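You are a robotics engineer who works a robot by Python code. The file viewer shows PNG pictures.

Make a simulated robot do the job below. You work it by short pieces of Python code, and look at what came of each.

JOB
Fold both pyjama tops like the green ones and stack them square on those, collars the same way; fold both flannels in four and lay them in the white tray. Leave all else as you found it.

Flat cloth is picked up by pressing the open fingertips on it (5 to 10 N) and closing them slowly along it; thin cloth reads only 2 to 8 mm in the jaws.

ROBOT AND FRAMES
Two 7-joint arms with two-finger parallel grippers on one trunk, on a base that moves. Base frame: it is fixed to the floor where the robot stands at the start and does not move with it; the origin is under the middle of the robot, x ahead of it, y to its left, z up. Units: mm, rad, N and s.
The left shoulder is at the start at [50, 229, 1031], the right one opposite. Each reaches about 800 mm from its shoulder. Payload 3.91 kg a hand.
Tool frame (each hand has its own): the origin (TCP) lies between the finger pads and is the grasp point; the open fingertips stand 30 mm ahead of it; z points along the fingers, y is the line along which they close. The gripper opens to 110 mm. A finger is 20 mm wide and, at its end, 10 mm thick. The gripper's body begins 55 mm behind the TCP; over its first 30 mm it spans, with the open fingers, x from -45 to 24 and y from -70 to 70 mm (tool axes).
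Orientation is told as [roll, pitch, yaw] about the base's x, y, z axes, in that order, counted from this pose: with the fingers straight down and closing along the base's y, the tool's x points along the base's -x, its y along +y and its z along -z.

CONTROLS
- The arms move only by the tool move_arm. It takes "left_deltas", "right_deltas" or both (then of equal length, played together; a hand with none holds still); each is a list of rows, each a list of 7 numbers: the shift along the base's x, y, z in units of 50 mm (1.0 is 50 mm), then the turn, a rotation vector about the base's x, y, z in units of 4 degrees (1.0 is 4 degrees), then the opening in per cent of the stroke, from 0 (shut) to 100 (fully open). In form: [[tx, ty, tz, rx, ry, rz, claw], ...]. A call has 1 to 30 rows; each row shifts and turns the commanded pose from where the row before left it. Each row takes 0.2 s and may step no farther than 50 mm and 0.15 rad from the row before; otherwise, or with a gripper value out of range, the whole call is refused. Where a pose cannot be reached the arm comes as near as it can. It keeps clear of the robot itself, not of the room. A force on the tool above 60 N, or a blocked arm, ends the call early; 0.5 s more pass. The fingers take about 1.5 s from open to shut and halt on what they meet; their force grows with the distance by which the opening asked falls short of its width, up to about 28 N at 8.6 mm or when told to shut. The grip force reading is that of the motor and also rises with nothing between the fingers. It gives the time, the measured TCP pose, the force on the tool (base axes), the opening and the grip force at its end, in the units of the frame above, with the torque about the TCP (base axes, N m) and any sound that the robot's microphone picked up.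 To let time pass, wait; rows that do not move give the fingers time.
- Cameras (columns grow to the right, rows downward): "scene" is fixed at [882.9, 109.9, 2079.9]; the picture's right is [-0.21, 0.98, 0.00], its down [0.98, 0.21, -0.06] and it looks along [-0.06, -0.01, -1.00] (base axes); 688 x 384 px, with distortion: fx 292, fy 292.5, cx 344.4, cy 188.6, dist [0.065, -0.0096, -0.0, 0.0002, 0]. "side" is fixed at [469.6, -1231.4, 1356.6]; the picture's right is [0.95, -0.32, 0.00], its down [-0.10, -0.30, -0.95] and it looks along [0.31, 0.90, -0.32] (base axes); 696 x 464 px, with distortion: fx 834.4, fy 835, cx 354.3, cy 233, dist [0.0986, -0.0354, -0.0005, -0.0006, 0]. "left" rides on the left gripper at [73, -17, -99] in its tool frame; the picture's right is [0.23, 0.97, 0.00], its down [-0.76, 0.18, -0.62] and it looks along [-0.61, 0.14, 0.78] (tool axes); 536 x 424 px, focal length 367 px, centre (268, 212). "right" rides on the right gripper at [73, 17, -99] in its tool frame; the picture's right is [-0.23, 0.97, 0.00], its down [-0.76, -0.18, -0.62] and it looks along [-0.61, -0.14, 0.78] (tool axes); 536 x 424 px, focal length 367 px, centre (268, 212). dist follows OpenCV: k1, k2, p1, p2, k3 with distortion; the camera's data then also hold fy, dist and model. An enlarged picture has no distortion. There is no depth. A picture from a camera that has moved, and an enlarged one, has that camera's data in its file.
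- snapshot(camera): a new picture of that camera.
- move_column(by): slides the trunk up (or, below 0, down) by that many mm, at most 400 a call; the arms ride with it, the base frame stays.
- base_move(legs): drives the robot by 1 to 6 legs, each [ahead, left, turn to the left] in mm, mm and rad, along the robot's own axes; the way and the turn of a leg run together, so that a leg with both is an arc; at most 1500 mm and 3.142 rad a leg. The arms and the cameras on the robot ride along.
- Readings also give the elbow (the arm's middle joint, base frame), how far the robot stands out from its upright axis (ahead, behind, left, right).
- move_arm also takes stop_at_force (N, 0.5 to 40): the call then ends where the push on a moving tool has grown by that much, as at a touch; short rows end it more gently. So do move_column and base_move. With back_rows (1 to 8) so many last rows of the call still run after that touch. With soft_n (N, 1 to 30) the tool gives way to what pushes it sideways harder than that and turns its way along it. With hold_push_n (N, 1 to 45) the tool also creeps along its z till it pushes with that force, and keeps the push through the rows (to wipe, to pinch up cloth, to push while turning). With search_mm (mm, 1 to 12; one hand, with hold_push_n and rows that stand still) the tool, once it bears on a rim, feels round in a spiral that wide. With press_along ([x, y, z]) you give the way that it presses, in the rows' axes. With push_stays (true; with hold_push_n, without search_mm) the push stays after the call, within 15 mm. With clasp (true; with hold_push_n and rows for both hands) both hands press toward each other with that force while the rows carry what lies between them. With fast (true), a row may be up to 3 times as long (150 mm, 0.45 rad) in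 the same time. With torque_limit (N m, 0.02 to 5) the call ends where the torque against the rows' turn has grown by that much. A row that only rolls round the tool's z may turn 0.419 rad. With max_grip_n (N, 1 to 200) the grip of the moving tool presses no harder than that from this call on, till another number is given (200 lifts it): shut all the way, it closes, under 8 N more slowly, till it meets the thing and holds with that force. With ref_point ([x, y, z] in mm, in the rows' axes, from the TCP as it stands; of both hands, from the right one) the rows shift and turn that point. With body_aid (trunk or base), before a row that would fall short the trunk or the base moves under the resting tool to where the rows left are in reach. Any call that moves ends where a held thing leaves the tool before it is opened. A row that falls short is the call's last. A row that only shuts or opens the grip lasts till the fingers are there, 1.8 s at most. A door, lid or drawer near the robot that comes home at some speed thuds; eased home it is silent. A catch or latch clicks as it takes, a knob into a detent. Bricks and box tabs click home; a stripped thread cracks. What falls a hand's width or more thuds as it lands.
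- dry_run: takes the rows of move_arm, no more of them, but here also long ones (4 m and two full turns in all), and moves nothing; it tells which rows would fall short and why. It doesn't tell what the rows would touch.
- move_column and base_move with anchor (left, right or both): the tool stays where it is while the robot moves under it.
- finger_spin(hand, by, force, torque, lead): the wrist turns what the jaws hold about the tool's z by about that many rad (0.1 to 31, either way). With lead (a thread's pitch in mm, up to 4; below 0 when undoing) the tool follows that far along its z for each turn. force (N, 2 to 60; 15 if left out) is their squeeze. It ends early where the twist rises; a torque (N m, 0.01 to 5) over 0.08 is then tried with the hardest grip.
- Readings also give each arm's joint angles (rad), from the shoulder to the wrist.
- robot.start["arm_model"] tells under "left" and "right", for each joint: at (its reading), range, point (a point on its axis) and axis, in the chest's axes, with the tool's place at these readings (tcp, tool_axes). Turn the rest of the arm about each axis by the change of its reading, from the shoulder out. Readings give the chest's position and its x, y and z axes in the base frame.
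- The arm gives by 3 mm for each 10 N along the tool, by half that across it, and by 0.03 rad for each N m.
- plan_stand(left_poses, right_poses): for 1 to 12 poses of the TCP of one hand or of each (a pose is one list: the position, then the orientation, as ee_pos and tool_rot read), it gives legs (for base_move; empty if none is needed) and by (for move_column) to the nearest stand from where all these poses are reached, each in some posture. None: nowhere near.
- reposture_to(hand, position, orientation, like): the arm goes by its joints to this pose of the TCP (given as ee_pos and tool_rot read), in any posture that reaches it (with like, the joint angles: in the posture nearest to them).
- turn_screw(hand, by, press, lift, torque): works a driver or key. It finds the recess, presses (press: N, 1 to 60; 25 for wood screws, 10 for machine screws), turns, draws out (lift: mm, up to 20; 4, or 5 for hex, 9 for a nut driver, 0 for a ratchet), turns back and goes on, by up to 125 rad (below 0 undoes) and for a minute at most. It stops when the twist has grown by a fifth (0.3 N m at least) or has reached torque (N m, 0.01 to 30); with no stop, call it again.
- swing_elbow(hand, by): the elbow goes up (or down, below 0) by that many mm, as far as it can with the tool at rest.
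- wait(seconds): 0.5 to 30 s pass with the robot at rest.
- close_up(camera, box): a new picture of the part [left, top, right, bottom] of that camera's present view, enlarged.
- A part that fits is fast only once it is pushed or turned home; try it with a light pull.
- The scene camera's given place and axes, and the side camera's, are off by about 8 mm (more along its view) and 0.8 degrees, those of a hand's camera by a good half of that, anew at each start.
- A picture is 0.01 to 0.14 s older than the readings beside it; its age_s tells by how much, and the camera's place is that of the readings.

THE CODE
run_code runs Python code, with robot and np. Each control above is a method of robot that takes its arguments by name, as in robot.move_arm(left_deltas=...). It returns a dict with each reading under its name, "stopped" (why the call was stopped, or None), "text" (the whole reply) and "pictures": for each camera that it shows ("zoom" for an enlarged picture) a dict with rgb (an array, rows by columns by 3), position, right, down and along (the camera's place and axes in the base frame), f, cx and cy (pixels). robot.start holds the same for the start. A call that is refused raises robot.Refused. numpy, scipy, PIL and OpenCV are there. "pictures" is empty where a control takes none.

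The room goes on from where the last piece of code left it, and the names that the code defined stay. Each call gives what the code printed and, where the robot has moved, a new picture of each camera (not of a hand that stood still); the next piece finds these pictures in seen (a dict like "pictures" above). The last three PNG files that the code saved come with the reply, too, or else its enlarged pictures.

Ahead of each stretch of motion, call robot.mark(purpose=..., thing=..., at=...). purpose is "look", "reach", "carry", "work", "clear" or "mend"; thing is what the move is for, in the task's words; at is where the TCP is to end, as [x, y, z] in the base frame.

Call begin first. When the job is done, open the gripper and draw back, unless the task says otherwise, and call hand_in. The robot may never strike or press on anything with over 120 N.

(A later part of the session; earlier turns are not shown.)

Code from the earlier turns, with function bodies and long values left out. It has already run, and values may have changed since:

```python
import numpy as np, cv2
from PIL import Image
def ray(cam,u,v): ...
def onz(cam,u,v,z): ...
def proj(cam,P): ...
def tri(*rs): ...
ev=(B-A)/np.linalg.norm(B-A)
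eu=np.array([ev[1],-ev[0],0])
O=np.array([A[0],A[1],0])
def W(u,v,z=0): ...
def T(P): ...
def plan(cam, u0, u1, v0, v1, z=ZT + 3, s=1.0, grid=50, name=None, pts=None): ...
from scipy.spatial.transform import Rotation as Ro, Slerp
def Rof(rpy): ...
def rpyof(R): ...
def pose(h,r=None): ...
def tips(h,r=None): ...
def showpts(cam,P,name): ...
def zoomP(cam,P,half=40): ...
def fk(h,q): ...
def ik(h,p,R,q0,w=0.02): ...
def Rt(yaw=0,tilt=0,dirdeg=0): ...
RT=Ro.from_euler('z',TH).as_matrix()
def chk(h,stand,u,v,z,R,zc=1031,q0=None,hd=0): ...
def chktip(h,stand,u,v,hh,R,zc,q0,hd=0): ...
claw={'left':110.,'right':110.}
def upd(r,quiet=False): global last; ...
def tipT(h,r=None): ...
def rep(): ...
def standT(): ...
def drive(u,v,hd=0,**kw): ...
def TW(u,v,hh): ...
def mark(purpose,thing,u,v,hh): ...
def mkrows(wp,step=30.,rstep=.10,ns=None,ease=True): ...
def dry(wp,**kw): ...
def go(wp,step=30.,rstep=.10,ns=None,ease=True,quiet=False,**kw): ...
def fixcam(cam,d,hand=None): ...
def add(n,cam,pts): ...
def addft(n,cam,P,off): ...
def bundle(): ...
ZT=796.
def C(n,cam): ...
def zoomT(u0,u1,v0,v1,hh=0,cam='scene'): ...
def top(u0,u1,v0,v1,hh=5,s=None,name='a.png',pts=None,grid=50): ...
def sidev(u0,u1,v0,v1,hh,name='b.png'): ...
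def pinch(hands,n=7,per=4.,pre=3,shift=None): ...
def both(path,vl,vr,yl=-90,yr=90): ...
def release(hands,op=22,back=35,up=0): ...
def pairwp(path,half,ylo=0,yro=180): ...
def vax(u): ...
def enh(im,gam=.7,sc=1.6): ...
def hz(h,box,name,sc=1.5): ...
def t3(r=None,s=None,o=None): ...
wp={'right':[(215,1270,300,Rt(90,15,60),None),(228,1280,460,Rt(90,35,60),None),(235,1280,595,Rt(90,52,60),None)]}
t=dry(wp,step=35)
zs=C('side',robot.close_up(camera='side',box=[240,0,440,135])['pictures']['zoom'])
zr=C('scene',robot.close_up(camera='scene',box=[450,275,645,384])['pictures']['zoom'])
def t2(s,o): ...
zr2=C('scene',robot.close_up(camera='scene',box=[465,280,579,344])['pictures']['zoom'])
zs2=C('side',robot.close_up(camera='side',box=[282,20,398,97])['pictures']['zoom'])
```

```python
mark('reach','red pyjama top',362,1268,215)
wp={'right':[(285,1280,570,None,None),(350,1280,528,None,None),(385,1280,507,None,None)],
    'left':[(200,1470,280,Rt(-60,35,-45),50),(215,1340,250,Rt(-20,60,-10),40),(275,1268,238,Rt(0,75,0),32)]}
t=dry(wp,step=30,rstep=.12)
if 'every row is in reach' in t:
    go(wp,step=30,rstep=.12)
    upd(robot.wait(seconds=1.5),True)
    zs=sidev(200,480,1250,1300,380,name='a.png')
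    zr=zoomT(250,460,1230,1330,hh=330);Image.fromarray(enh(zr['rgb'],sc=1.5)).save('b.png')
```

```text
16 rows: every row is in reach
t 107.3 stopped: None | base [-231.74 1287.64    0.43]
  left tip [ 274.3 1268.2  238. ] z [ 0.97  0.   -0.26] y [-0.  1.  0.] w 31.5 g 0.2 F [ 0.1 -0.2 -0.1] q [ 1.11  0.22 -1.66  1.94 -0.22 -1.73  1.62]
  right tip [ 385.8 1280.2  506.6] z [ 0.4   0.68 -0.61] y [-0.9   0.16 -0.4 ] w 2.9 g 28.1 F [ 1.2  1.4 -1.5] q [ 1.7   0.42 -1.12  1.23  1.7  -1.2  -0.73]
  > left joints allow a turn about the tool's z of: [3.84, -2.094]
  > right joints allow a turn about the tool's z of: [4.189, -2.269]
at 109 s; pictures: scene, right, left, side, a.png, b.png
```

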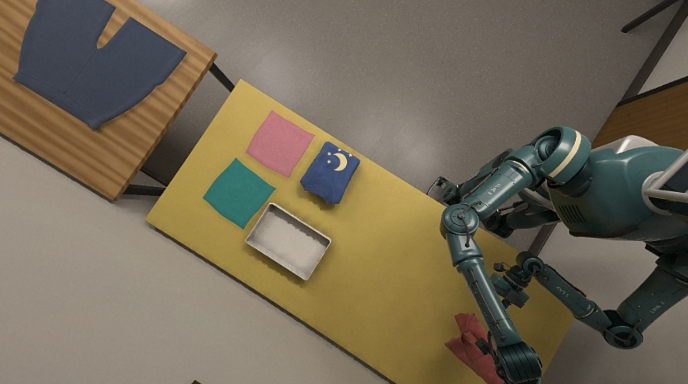

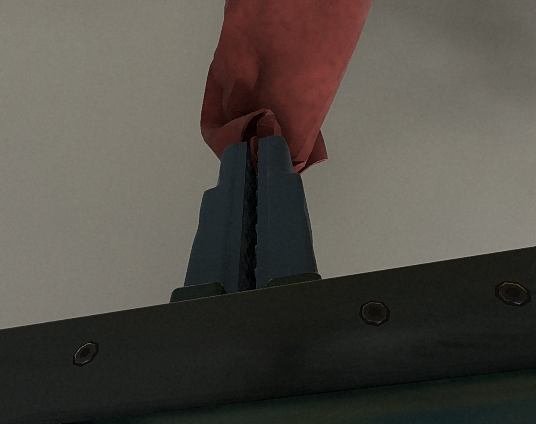

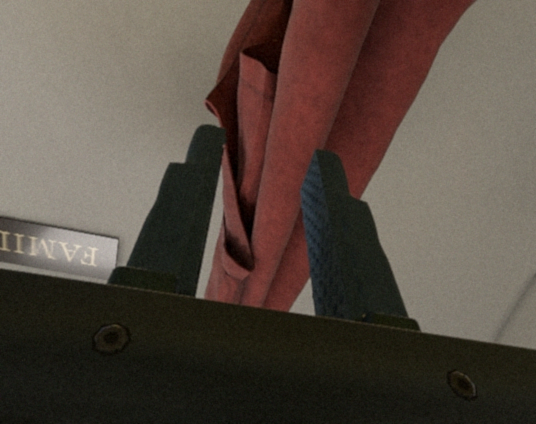

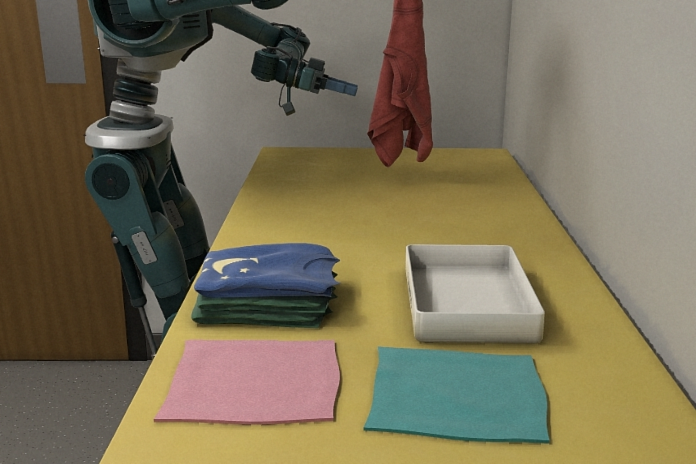

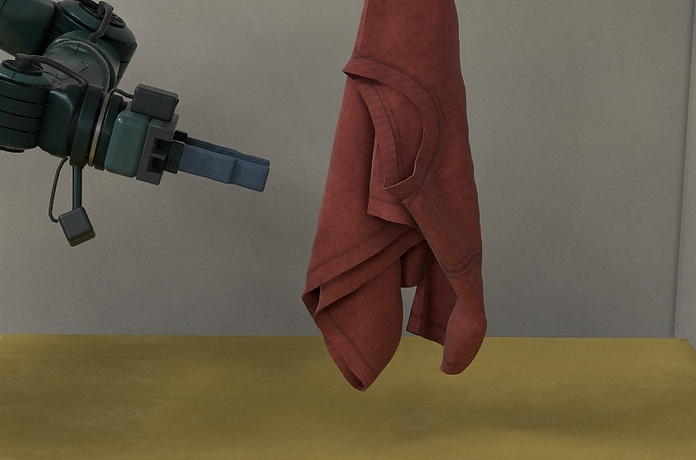

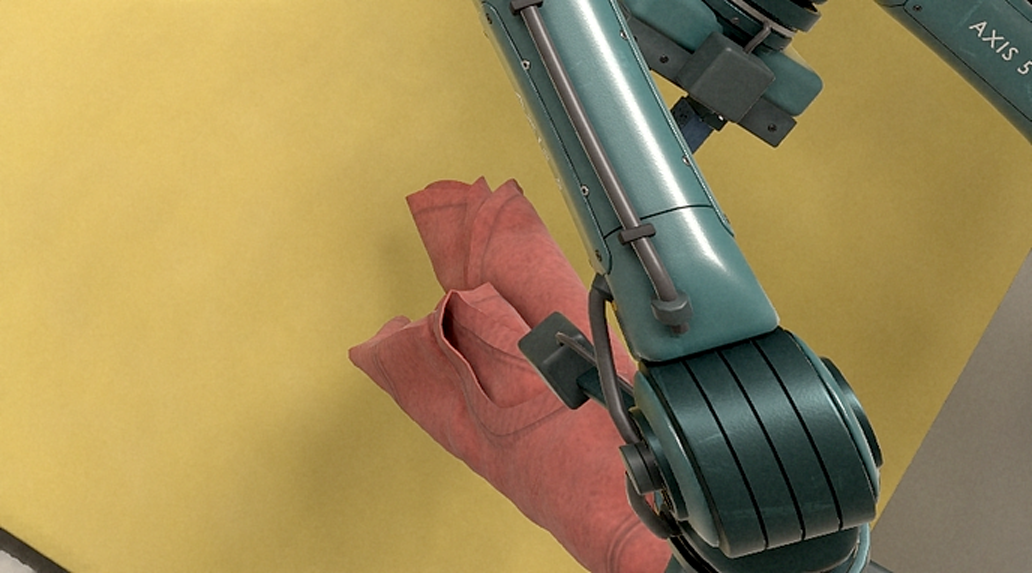

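```python
zl=hz('left',[170,0,370,158],'a.png',2)
zs2=C('side',robot.close_up(camera='side',box=[340,60,456,137])['pictures']['zoom']);Image.fromarray(enh(zs2['rgb'],sc=1.6)).save('b.png')
p,e=tri(ray(zs,367,213),ray(zr,488/1.5,282/1.5));print(T(p)-[0,0,ZT],e)
p,e=tri(ray(zs,367,213),ray(C('left',seen['left']),241,52));print(T(p)-[0,0,ZT],e)
p,e=tri(ray(zs,383,187),ray(C('left',seen['left']),206,103));print('tip2',T(p)-[0,0,ZT],e)
p,e=tri(ray(zs,343,72),ray(C('left',seen['left']),240,278));print('tip1',T(p)-[0,0,ZT],e)
```

```text
[ 358.46 1269.28  208.78] [np.float64(1.29553355450804), np.float64(1.2955335545083781)]
[ 359.31 1252.71  205.81] [np.float64(5.920087941650703), np.float64(5.920087941650952)]
tip2 [ 371.96 1236.89  234.59] [np.float64(1.823202474631606), np.float64(1.8232024746311584)]
tip1 [ 336.66 1277.2   327.29] [np.float64(1.7562510096925499), np.float64(1.7562510096926036)]
at 111 s; pictures: a.png, b.png
```

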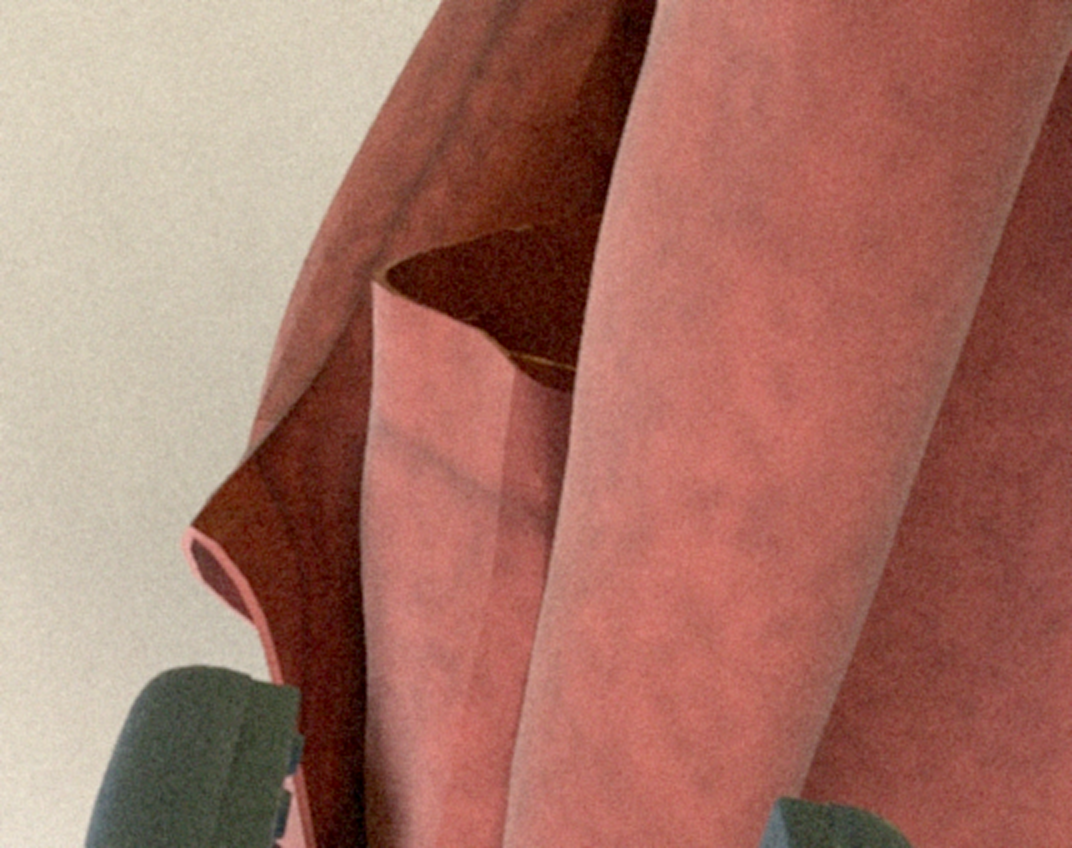

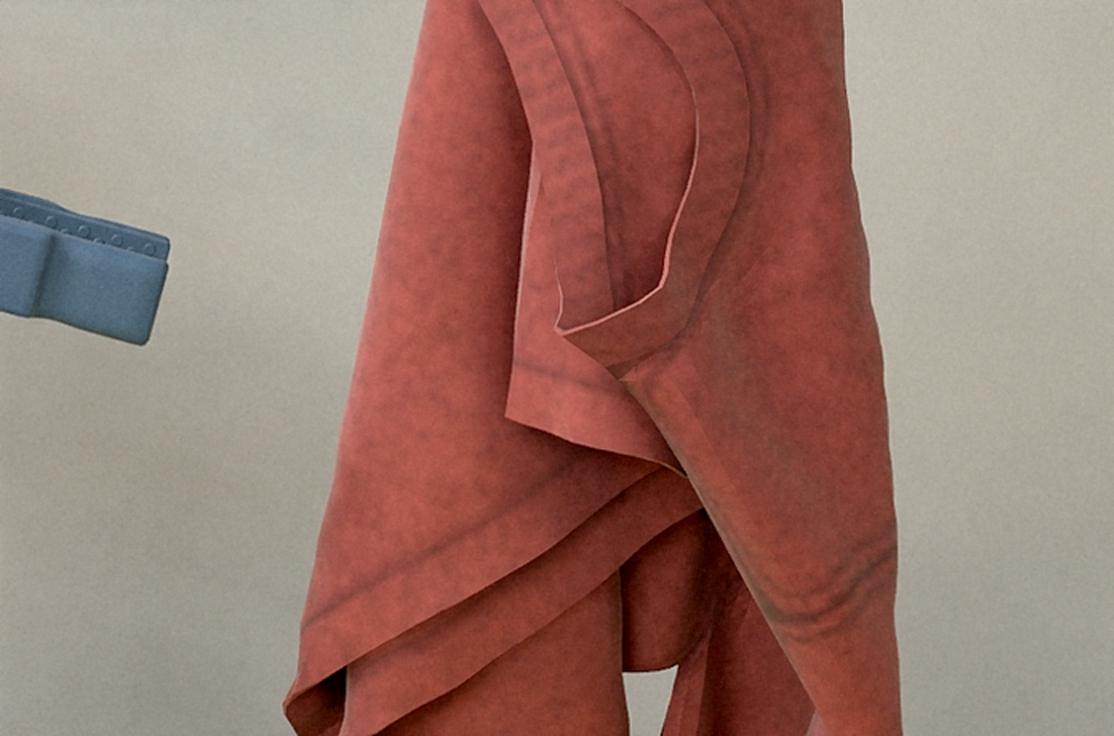

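```python
def tl(l,s):
    p,e=tri(ray(zl,l[0]/2,l[1]/2),ray(zs2,s[0]/1.6,s[1]/1.6));return T(p)-[0,0,ZT],np.round(e,1)
print("A'",*tl((378,280),(506,417)));print('tip2',*tl((188,535),(560,330)));print('stitch',*tl((376,420),(512,362)))
def onu(cam,px,u):
    o,d=ray(cam,*px);t=(u-T(o)[0])/(d@eu);return T(o+t*d)-[0,0,ZT]
for k,px in {'corner':(378,280),'l1':(520,228),'kink':(515,365),'l2':(575,388),'wingedge':(575,400),'wingedge2':(530,680),'collar':(290,720)}.items():
    print(k,[onu(zl,(px[0]/2,px[1]/2),u) for u in (335,358,375,390)])
ft=tips('left');print(proj(C('left',seen['left']),ft));print(proj(zs2,ft)*1.6)
```

```text
A' [ 360.04 1252.37  205.96] [5.9 5.9]
tip2 [ 372.55 1235.99  233.61] [2.5 2.5]
stitch [ 361.67 1254.81  219.27] [5.8 5.8]
corner [array([ 335.  , 1251.5 ,  200.06]), array([ 358.  , 1251.36,  200.12]), array([ 375.  , 1251.25,  200.16]), array([ 390.  , 1251.16,  200.2 ])]
l1 [array([ 335.  , 1263.16,  192.88]), array([ 358.  , 1264.39,  192.1 ]), array([ 375.  , 1265.29,  191.52]), array([ 390.  , 1266.09,  191.02])]
kink [array([ 335.  , 1265.34,  204.27]), array([ 358.  , 1266.82,  204.82]), array([ 375.  , 1267.91,  205.23]), array([ 390.  , 1268.88,  205.6 ])]
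l2 [array([ 335.  , 1271.28,  204.95]), array([ 358.  , 1273.45,  205.59]), array([ 375.  , 1275.06,  206.06]), array([ 390.  , 1276.48,  206.47])]
wingedge [array([ 335.  , 1271.53,  205.98]), array([ 358.  , 1273.73,  206.73]), array([ 375.  , 1275.37,  207.29]), array([ 390.  , 1276.8 ,  207.78])]
wingedge2 [array([ 335.  , 1273.36,  232.26]), array([ 358.  , 1275.78,  236.1 ]), array([ 375.  , 1277.57,  238.93]), array([ 390.  , 1279.15,  241.43])]
collar [array([ 335.  , 1250.98,  241.26]), array([ 358.  , 1250.78,  246.15]), array([ 375.  , 1250.63,  249.76]), array([ 390.  , 1250.5 ,  252.95])]
[[217.32 180.45]
 [225.89 135.46]
 [191.92 175.35]
 [198.25 129.38]
 [294.05 195.87]
 [309.06 153.76]
 [317.42 200.56]
 [334.29 159.31]]
[[170.24 270.17]
 [148.47 348.79]
 [169.64 276.71]
 [147.77 355.69]
 [172.08 249.97]
 [150.63 327.48]
 [172.65 243.68]
 [151.3  320.85]]
at 111 s; pictures: none, as the robot has not moved
```

```python
def RTof(h): return RT.T@pose(h)[1]
def Rz(a): return Ro.from_euler('z',a,degrees=True).as_matrix()
wp={'right':[(385.8,1280.2,506.6,Rz(-36)@RTof('right'),None)],'left':[(305,1271,230,Rt(0,75,0),30)]}
t=dry(wp,rstep=.07)
if 'every row is in reach' in t:
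    go(wp,rstep=.07)
    upd(robot.wait(seconds=2),True)
    zl=hz('left',[170,10,370,168],'a.png',2)
    zs2=C('side',robot.close_up(camera='side',box=[330,60,446,137])['pictures']['zoom']);Image.fromarray(enh(zs2['rgb'],sc=1.6)).save('b.png')
```

```text
10 rows: every row is in reach
t 113.1 stopped: None | base [-231.74 1287.64    0.32]
  left tip [ 305.1 1271.6  229.9] z [ 0.97  0.   -0.25] y [-0.  1. -0.] w 31.5 g 0.1 F [0.4 0.1 0.3] q [ 1.11  0.24 -1.64  1.84 -0.23 -1.61  1.63]
  right tip [ 385.5 1280.3  505.8] z [ 0.72  0.32 -0.62] y [-0.63  0.66 -0.4 ] w 2.9 g 27.3 F [ 0.4  1.9 -1.9] q [ 1.86  0.39 -1.34  1.49  1.21 -1.24  0.23]
  > left joints allow a turn about the tool's z of: [5.585, -2.094]
  > right joints allow a turn about the tool's z of: [3.491, -3.316]
at 115 s; pictures: scene, right, left, side, a.png, b.png
```

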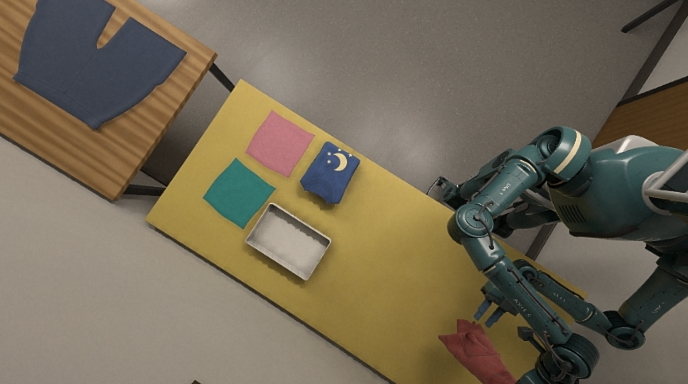

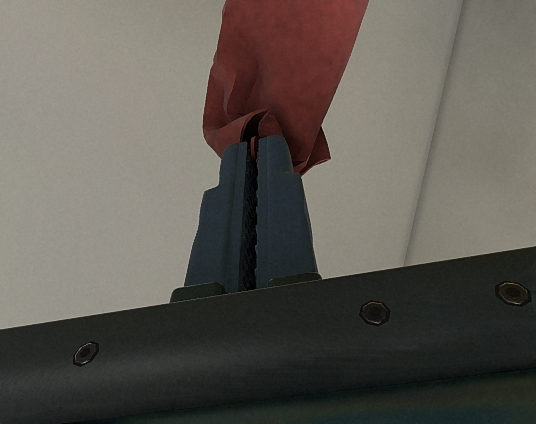

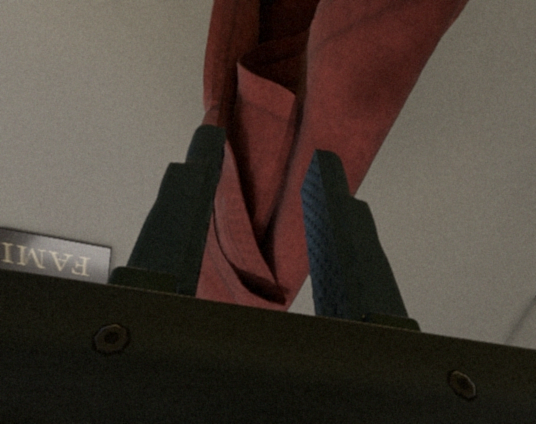

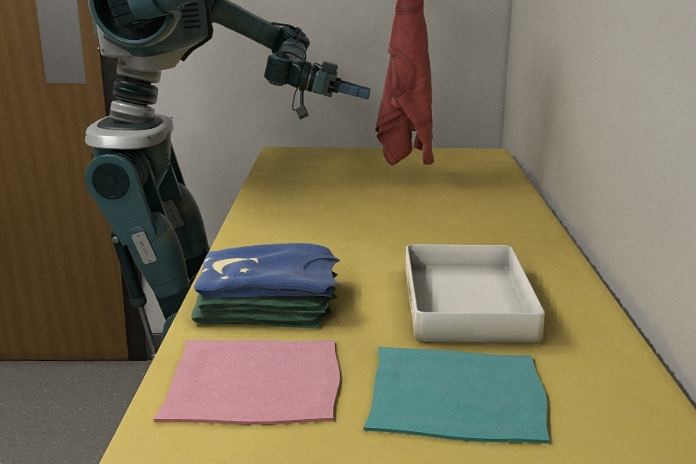

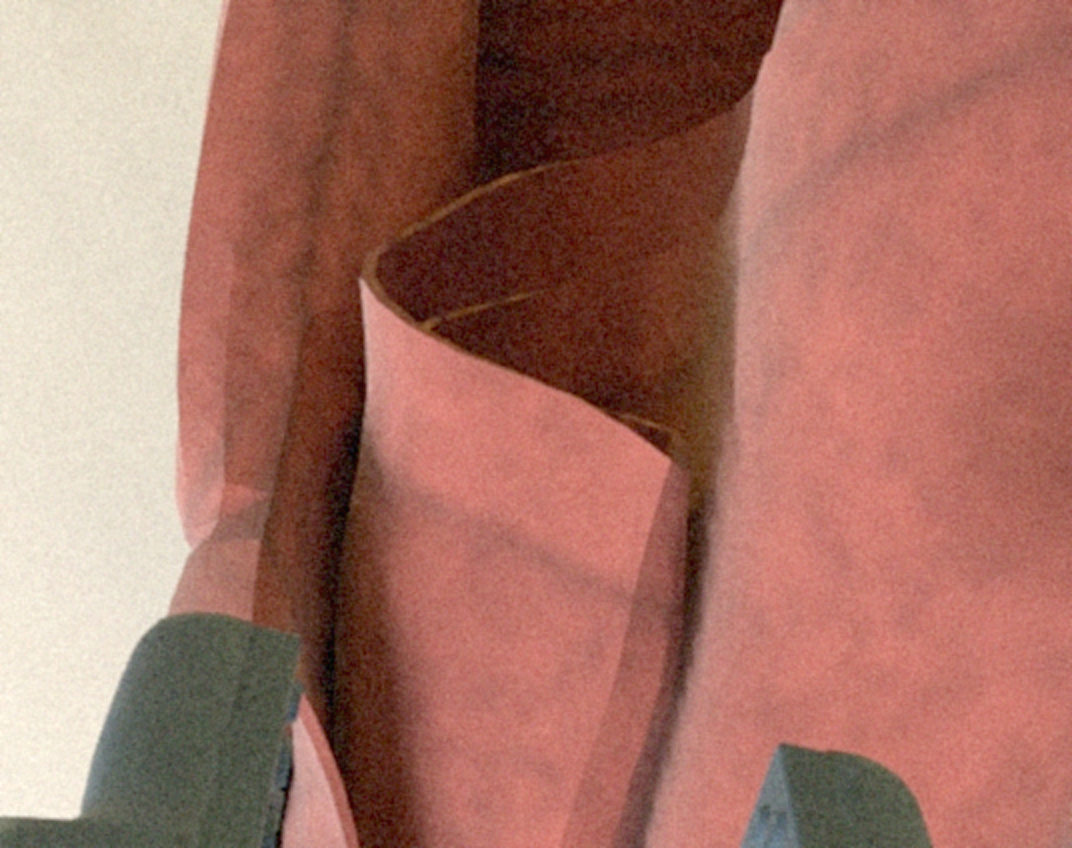

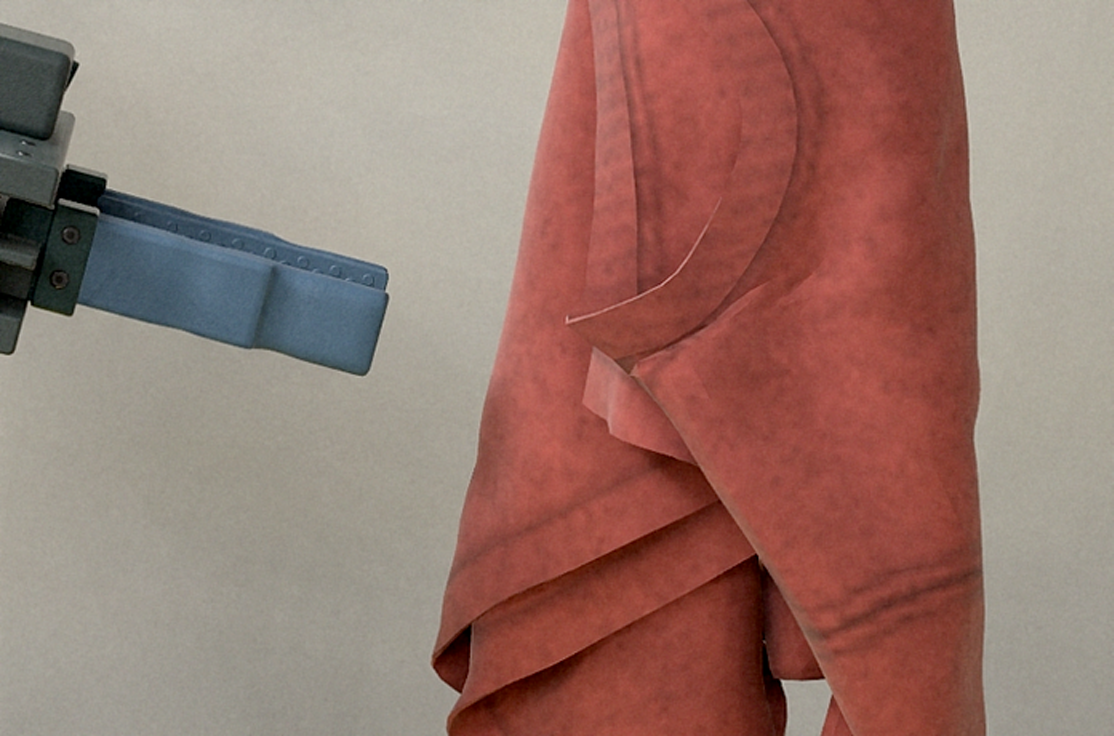

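```python
print('bend',*tl((365,282),(612,435)));print('kink',*tl((672,457),(584,404)))
for k,px in {'bend':(365,282),'kink':(672,457),'kink up':(688,600),'bend up':(355,480),'wing':(735,450),'wing2':(700,620),'collar':(265,560),'collar2':(180,500)}.items():
    print(k,[onu(zl,(px[0]/2,px[1]/2),u) for u in (335,350,365,385)])
def onv(cam,px,v):
    o,d=ray(cam,*px);t=(v-T(o)[1])/(d@ev);return T(o+t*d)-[0,0,ZT]
print('tip lower corner',onv(zs2,(365/1.6,376/1.6),1246),(tips('left')[[2,3]]-O)@np.c_[eu,ev,[0,0,1]]-[0,0,ZT])
print('tip2',onv(zs2,(567/1.6,320/1.6),1250),'collar base',onv(zs2,(632/1.6,375/1.6),1250),'shoulder',onv(zs2,(697/1.6,465/1.6),1250))
print('finger',onu(zl,(298/2,633/2),302.5),onu(zl,(782/2,745/2),302.5))
```

```text
bend [ 362.93 1255.39  202.3 ] [4.6 4.6]
kink [ 356.72 1285.31  207.53] [1.9 1.9]
bend [array([ 335.  , 1254.78,  196.77]), array([ 350.  , 1254.67,  197.29]), array([ 365.  , 1254.56,  197.82]), array([ 385.  , 1254.42,  198.52])]
kink [array([ 335.  , 1281.6 ,  203.96]), array([ 350.  , 1283.92,  205.14]), array([ 365.  , 1286.24,  206.32]), array([ 385.  , 1289.33,  207.89])]
kink up [array([ 335.  , 1285.9 ,  214.73]), array([ 350.  , 1288.62,  216.88]), array([ 365.  , 1291.33,  219.04]), array([ 385.  , 1294.94,  221.91])]
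bend up [array([ 335.  , 1256.95,  211.48]), array([ 350.  , 1257.04,  213.34]), array([ 365.  , 1257.13,  215.2 ]), array([ 385.  , 1257.25,  217.68])]
wing [array([ 335.  , 1286.47,  202.28]), array([ 350.  , 1289.23,  203.3 ]), array([ 365.  , 1291.99,  204.33]), array([ 385.  , 1295.68,  205.69])]
wing2 [array([ 335.  , 1287.33,  216.11]), array([ 350.  , 1290.17,  218.38]), array([ 365.  , 1293.01,  220.66]), array([ 385. , 1296.8,  223.7])]
collar [array([ 335.  , 1251.04,  219.32]), array([ 350.  , 1250.59,  221.89]), array([ 365.  , 1250.15,  224.46]), array([ 385.  , 1249.55,  227.88])]
collar2 [array([ 335.  , 1243.54,  216.17]), array([ 350.  , 1242.42,  218.45]), array([ 365.  , 1241.29,  220.73]), array([ 385.  , 1239.79,  223.78])]
tip lower corner [ 301.72 1246.    222.72] [[ 307.75 1245.84  239.68]
 [ 302.67 1245.82  220.33]]
tip2 [ 351.02 1250.    236.14] collar base [ 367.2  1250.    222.77] shoulder [ 383.64 1250.    200.71]
finger [ 302.5  1255.01  217.97] [ 302.5  1289.07  218.21]
at 115 s; pictures: none, as the robot has not moved
```

```python
wp={'left':[(330,1270.5,214,Rt(0,82,0),36),(366,1270.5,210,Rt(0,84,0),36)]}
t=dry(wp,step=9)
if 'every row is in reach' in t:
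    go(wp,step=9)
    zl=hz('left',[170,50,370,208],'a.png',1.6)
    zs2=C('side',robot.close_up(camera='side',box=[330,60,446,137])['pictures']['zoom']);Image.fromarray(enh(zs2['rgb'],sc=1.4)).save('b.png')
```

```text
9 rows: every row is in reach
t 117.2 stopped: None | base [-231.74 1287.64    0.32]
  left tip [ 366.1 1269.8  209.7] z [ 0.99 -0.   -0.11] y [ 0.  1. -0.] w 34.6 g 0.0 F [ 0.2 -0.2  0.1] q [ 1.11  0.19 -1.72  1.56 -0.38 -1.43  1.78]
  right tip [ 385.6 1279.9  505.8] z [ 0.72  0.32 -0.62] y [-0.63  0.66 -0.4 ] w 2.9 g 28.2 F [ 0.3  1.5 -1.7] q [ 1.86  0.39 -1.34  1.49  1.21 -1.24  0.22]
  > left joints allow a turn about the tool's z of: [5.585, -1.92]
at 118 s; pictures: scene, left, side, a.png, b.png
```

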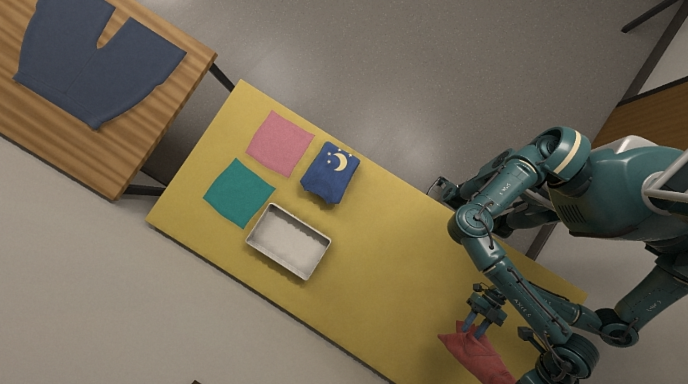

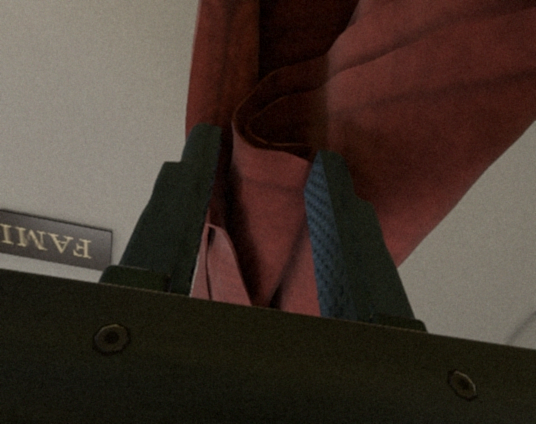

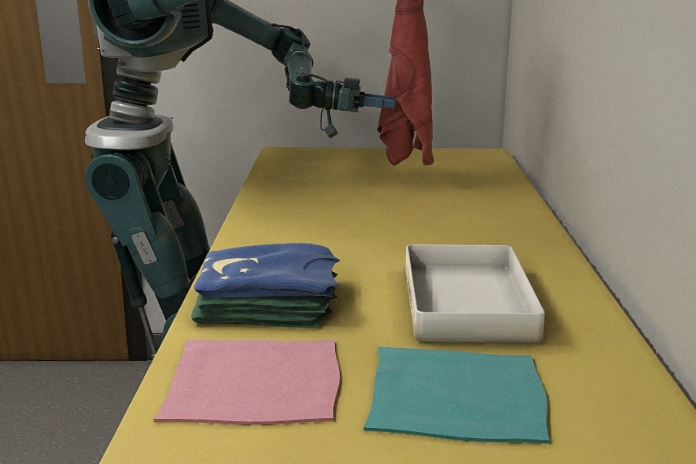

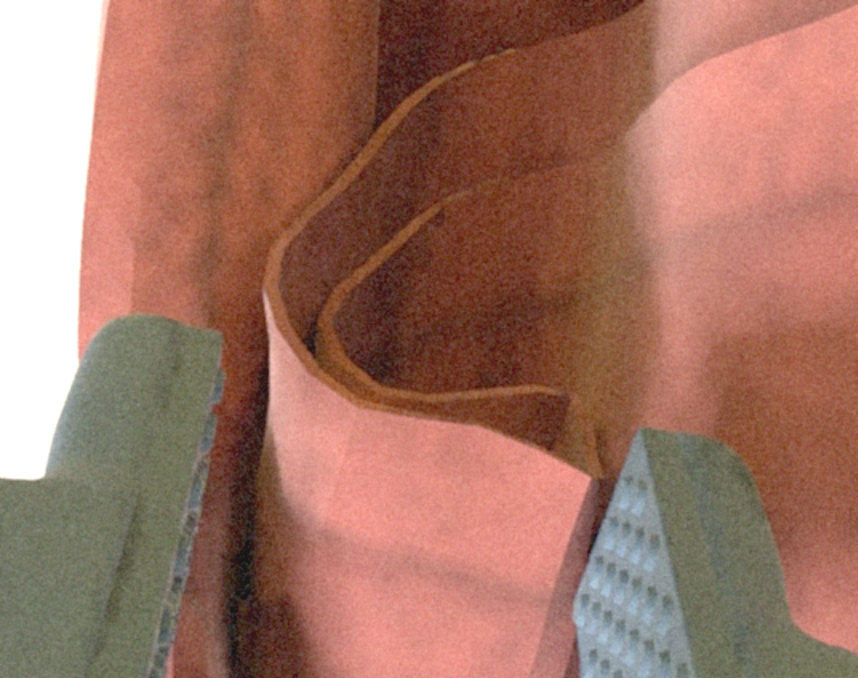

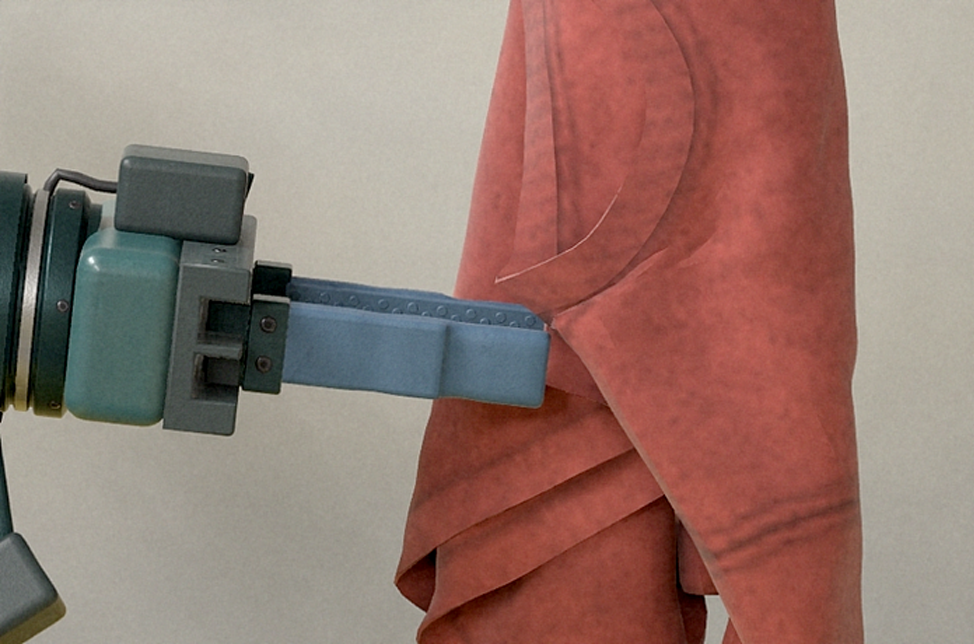

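```python
def shut(hands,per=6.):
    k=int(np.ceil((max(claw[x] for x in hands)-14)/per));rows={}
    for h in hands:
        gs=list(np.linspace(claw[h],14,k+1)[1:])+[0,0];a=np.zeros((len(gs),7));a[:,6]=np.array(gs)/1.1;rows[h+'_deltas']=a.tolist();claw[h]=0.
    return upd(robot.move_arm(**rows))
go({'left':[(377,1270.5,211,None,35)]},step=6,ease=False,quiet=True)
s=robot.snapshot(camera='left')['pictures']['left'];Image.fromarray(enh(s['rgb'][50:250,160:380],sc=4)).save('c.png')
shut(['left'])
zl=hz('left',[170,50,370,208],'a.png',1.6)
zs2=C('side',robot.close_up(camera='side',box=[330,60,446,137])['pictures']['zoom']);Image.fromarray(enh(zs2['rgb'],sc=1.4)).save('b.png')
```

```text
t 122.4 stopped: None | base [-231.74 1287.64    0.32]
  left tip [ 376.6 1270.9  211.1] z [ 0.99 -0.   -0.11] y [ 0.  1. -0.] w 2.5 g 27.7 F [ 0.1 -0.1  0.2] q [ 1.12  0.19 -1.7   1.53 -0.38 -1.39  1.78]
  right tip [ 385.5 1280.   505.8] z [ 0.72  0.32 -0.62] y [-0.63  0.66 -0.4 ] w 2.9 g 28.1 F [ 0.3  1.7 -2. ] q [ 1.86  0.39 -1.34  1.49  1.21 -1.24  0.22]
  > left joints allow a turn about the tool's z of: [5.411, -1.92]
at 123 s; pictures: scene, left, side, c.png, a.png, b.png
```

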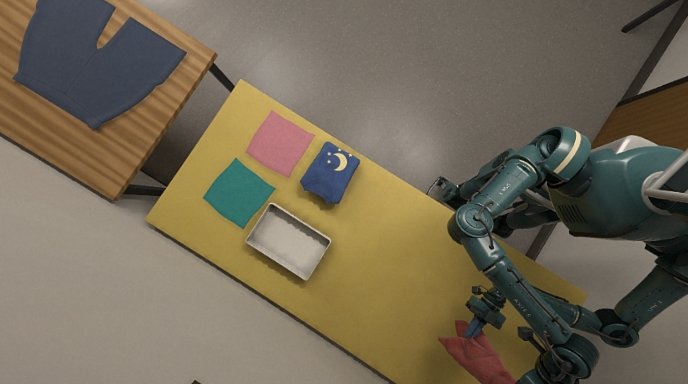

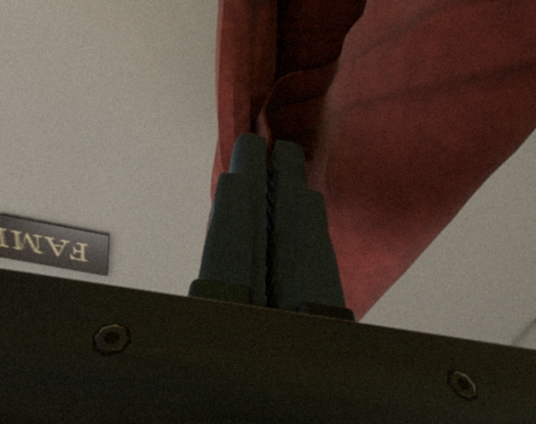

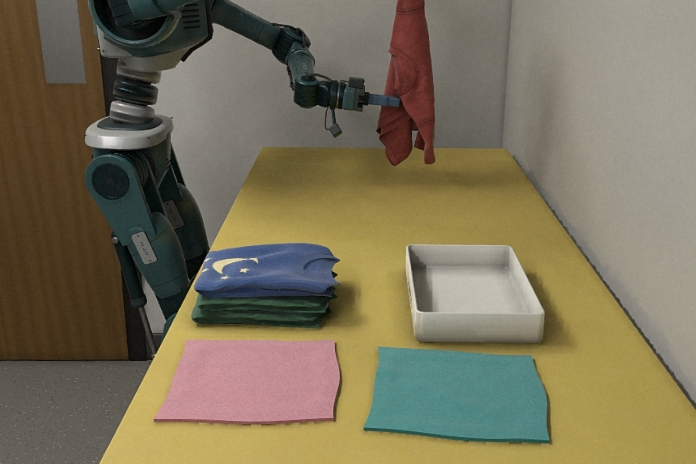

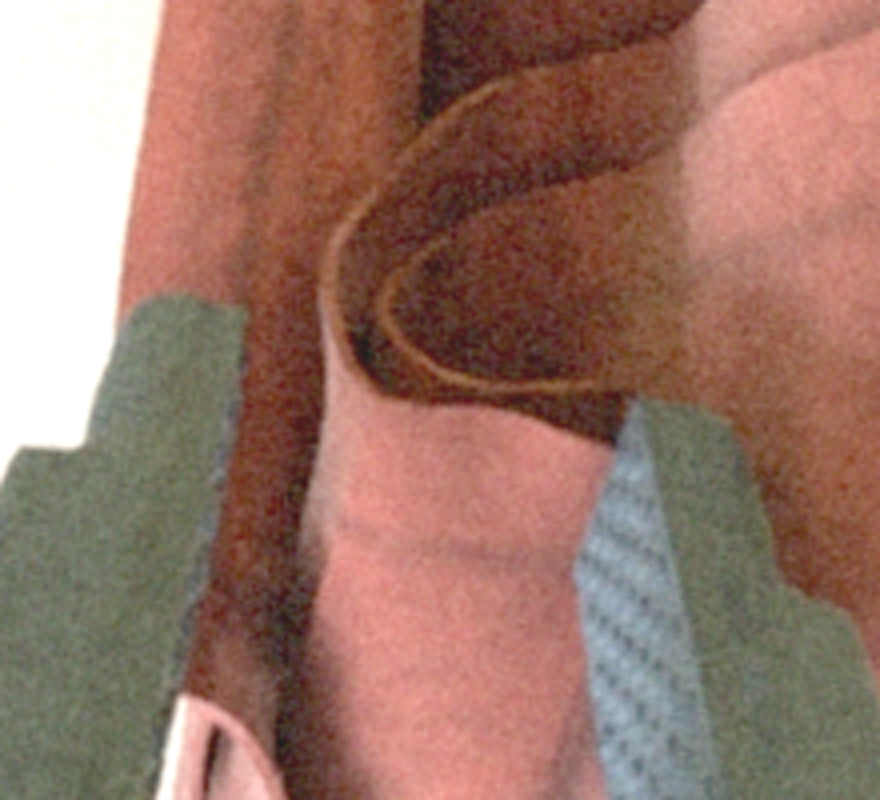

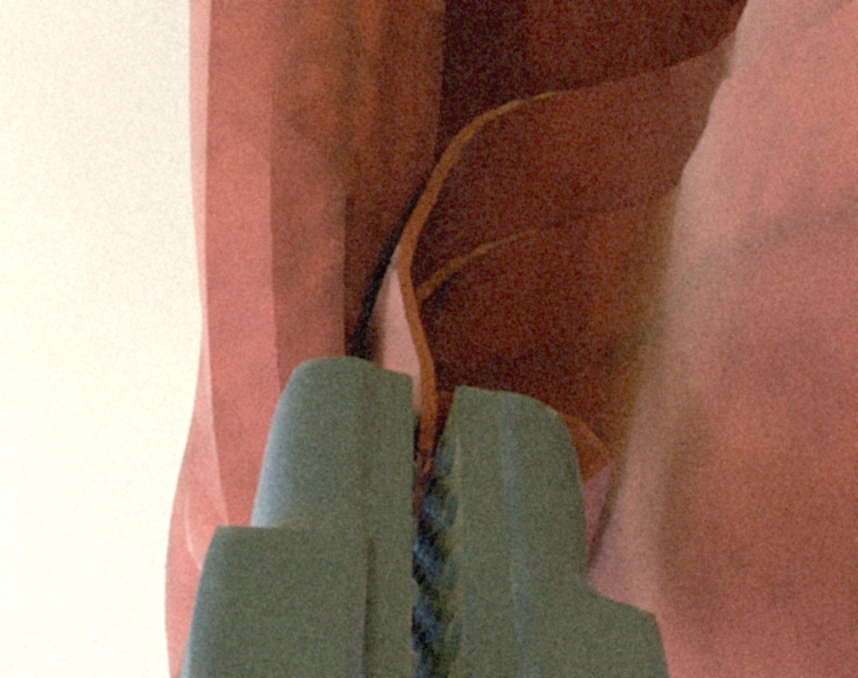

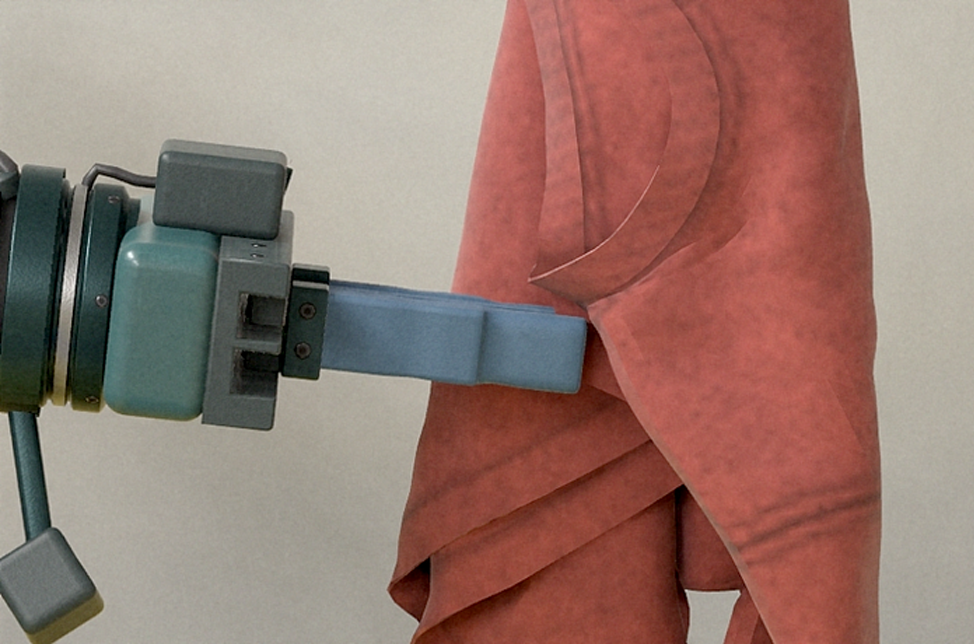

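```python
mark('work','red pyjama top',290,1280,530)
wp={'left':[(305,1288,235,Rt(-10,75,-5),None),(262,1365,320,Rt(-40,60,-10),None),(270,1418,440,Rt(-70,48,-5),None),(290,1428,528,Rt(-90,42,0),None)],
    'right':[(375,1270,515,Rt(70,50,24),None),(350,1220,530,Rt(110,48,22),None),(320,1160,535,Rt(150,46,20),None),(290,1135,535,Rt(178,45,20),None)]}
t=dry(wp,step=28,rstep=.12)
if 'every row is in reach' in t:
    go(wp,step=28,rstep=.12)
    upd(robot.wait(seconds=1),True)
    z=robot.close_up(camera='side',box=[230,0,490,172])['pictures']['zoom'];Image.fromarray(enh(z['rgb'],sc=1.4)).save('a.png')
    z=robot.close_up(camera='scene',box=[420,240,678,384])['pictures']['zoom'];Image.fromarray(enh(z['rgb'],sc=1.4)).save('b.png')
```

```text
20 rows: every row is in reach
t 127.3 stopped: None | base [-231.74 1287.64    0.43]
  left tip [ 289.  1427.8  528.3] z [ 0.67  0.   -0.74] y [ 0.74 -0.    0.67] w 2.3 g 27.8 F [ 0.3 -0.3 -0.4] q [ 2.1   0.65 -1.42  1.78  1.42 -1.63 -0.46]
  right tip [ 289.8 1134.8  535.8] z [ 0.66  0.24 -0.71] y [ 0.07 -0.96 -0.26] w 2.9 g 28.0 F [ 0.6  2.  -1.6] q [ 2.04  0.82 -1.34  1.81  1.53 -1.44 -2.04]
  > left joints allow a turn about the tool's z of: [2.443, -3.491]
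  > right joints allow a turn about the tool's z of: [5.061, -0.873]
at 129 s; pictures: scene, right, left, side, a.png, b.png
```

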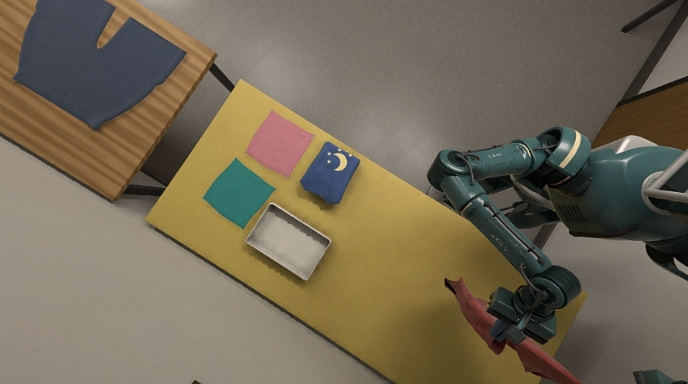

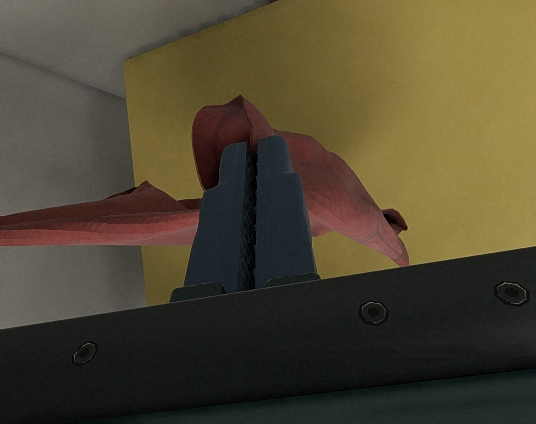

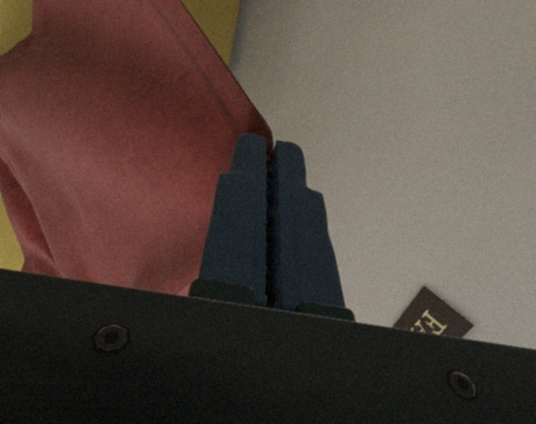

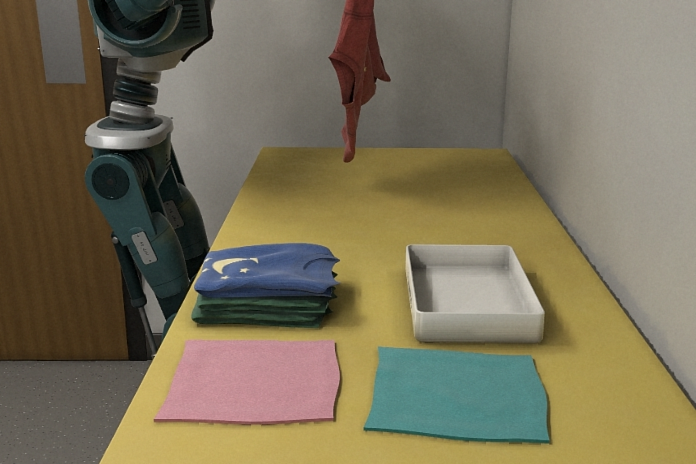

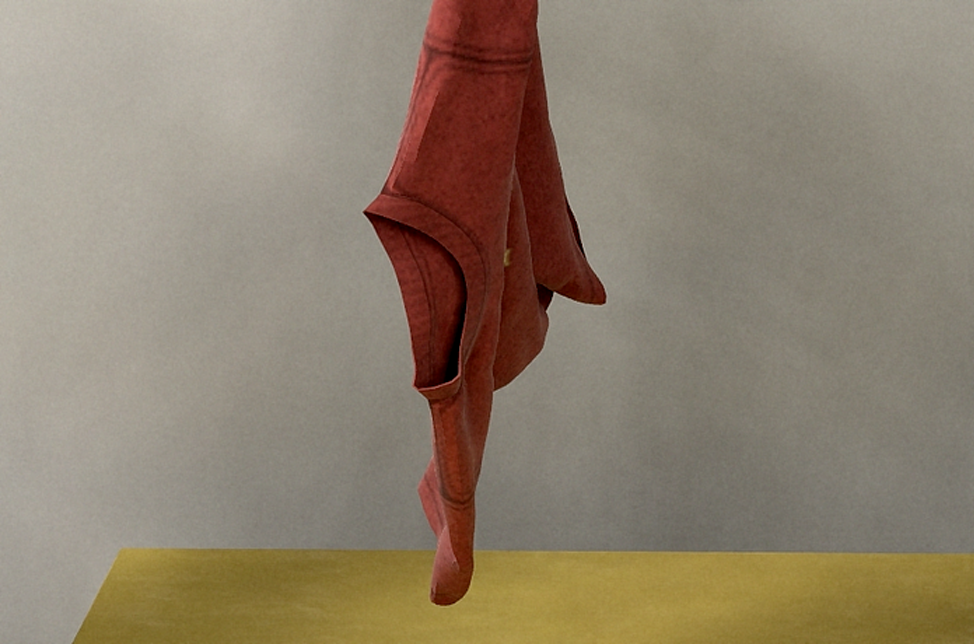

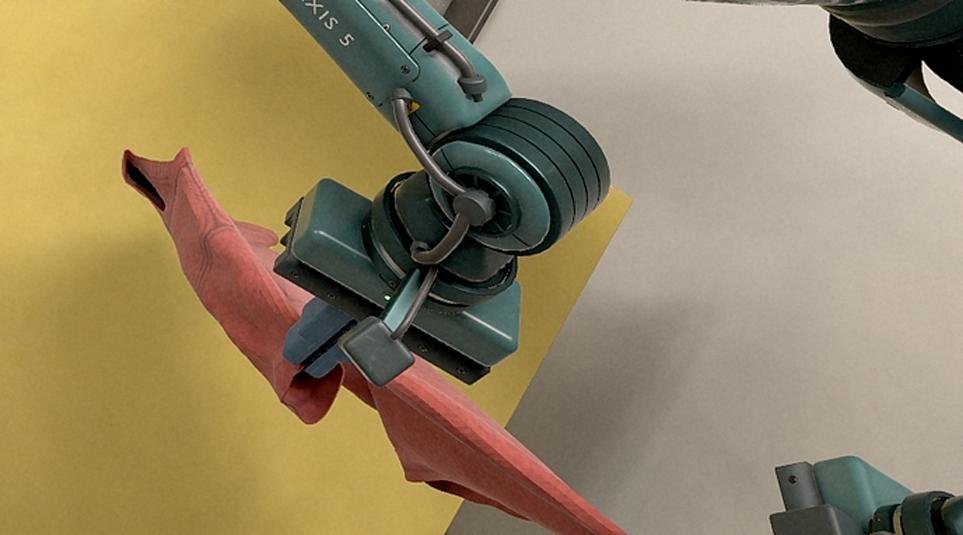

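```python
mark('work','red pyjama top',480,1290,490)
wp={'left':[(400,1445,515,Rt(-90,44,0),None),(490,1455,490,Rt(-90,46,0),None)],
    'right':[(400,1142,518,Rt(170,45,20),None),(490,1146,490,Rt(165,46,20),None)]}
t=dry(wp,step=28,rstep=.12)
if 'every row is in reach' in t:
    go(wp,step=28,rstep=.12)
    upd(robot.wait(seconds=1))
    z=robot.close_up(camera='side',box=[320,0,600,186])['pictures']['zoom'];Image.fromarray(enh(z['rgb'],sc=1.4)).save('a.png')
```

```text
9 rows: every row is in reach
t 131.0 stopped: None | base [-231.74 1287.64    0.43]
  left tip [ 491.2 1454.6  489.7] z [ 0.72  0.   -0.7 ] y [0.7  0.   0.72] w 2.3 g 27.5 F [ 0.2 -0.2 -0.3] q [ 1.91  0.38 -1.52  1.    1.27 -1.24 -0.91]
  right tip [ 490.7 1146.4  490.2] z [ 0.68  0.24 -0.69] y [-0.09 -0.91 -0.41] w 2.9 g 27.9 F [ 0.2  1.9 -1.3] q [ 1.86  0.42 -1.41  0.98  1.44 -1.16 -2.28]
  > left joints allow a turn about the tool's z of: [2.094, -4.014]
  > right joints allow a turn about the tool's z of: [5.236, -0.698]
t 132.0 stopped: None | base [-231.74 1287.64    0.32]
  left tip [ 490.8 1454.6  489.8] z [ 0.72  0.   -0.7 ] y [0.7  0.   0.72] w 2.3 g 27.9 F [ 0.2 -0.2 -0.5] q [ 1.91  0.38 -1.52  1.01  1.27 -1.24 -0.91]
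  right tip [ 490.5 1146.   490.3] z [ 0.68  0.24 -0.69] y [-0.09 -0.91 -0.41] w 2.9 g 27.5 F [ 0.2  1.7 -1.3] q [ 1.86  0.42 -1.41  0.98  1.44 -1.16 -2.28]
at 132 s; pictures: scene, right, left, side, a.png
```

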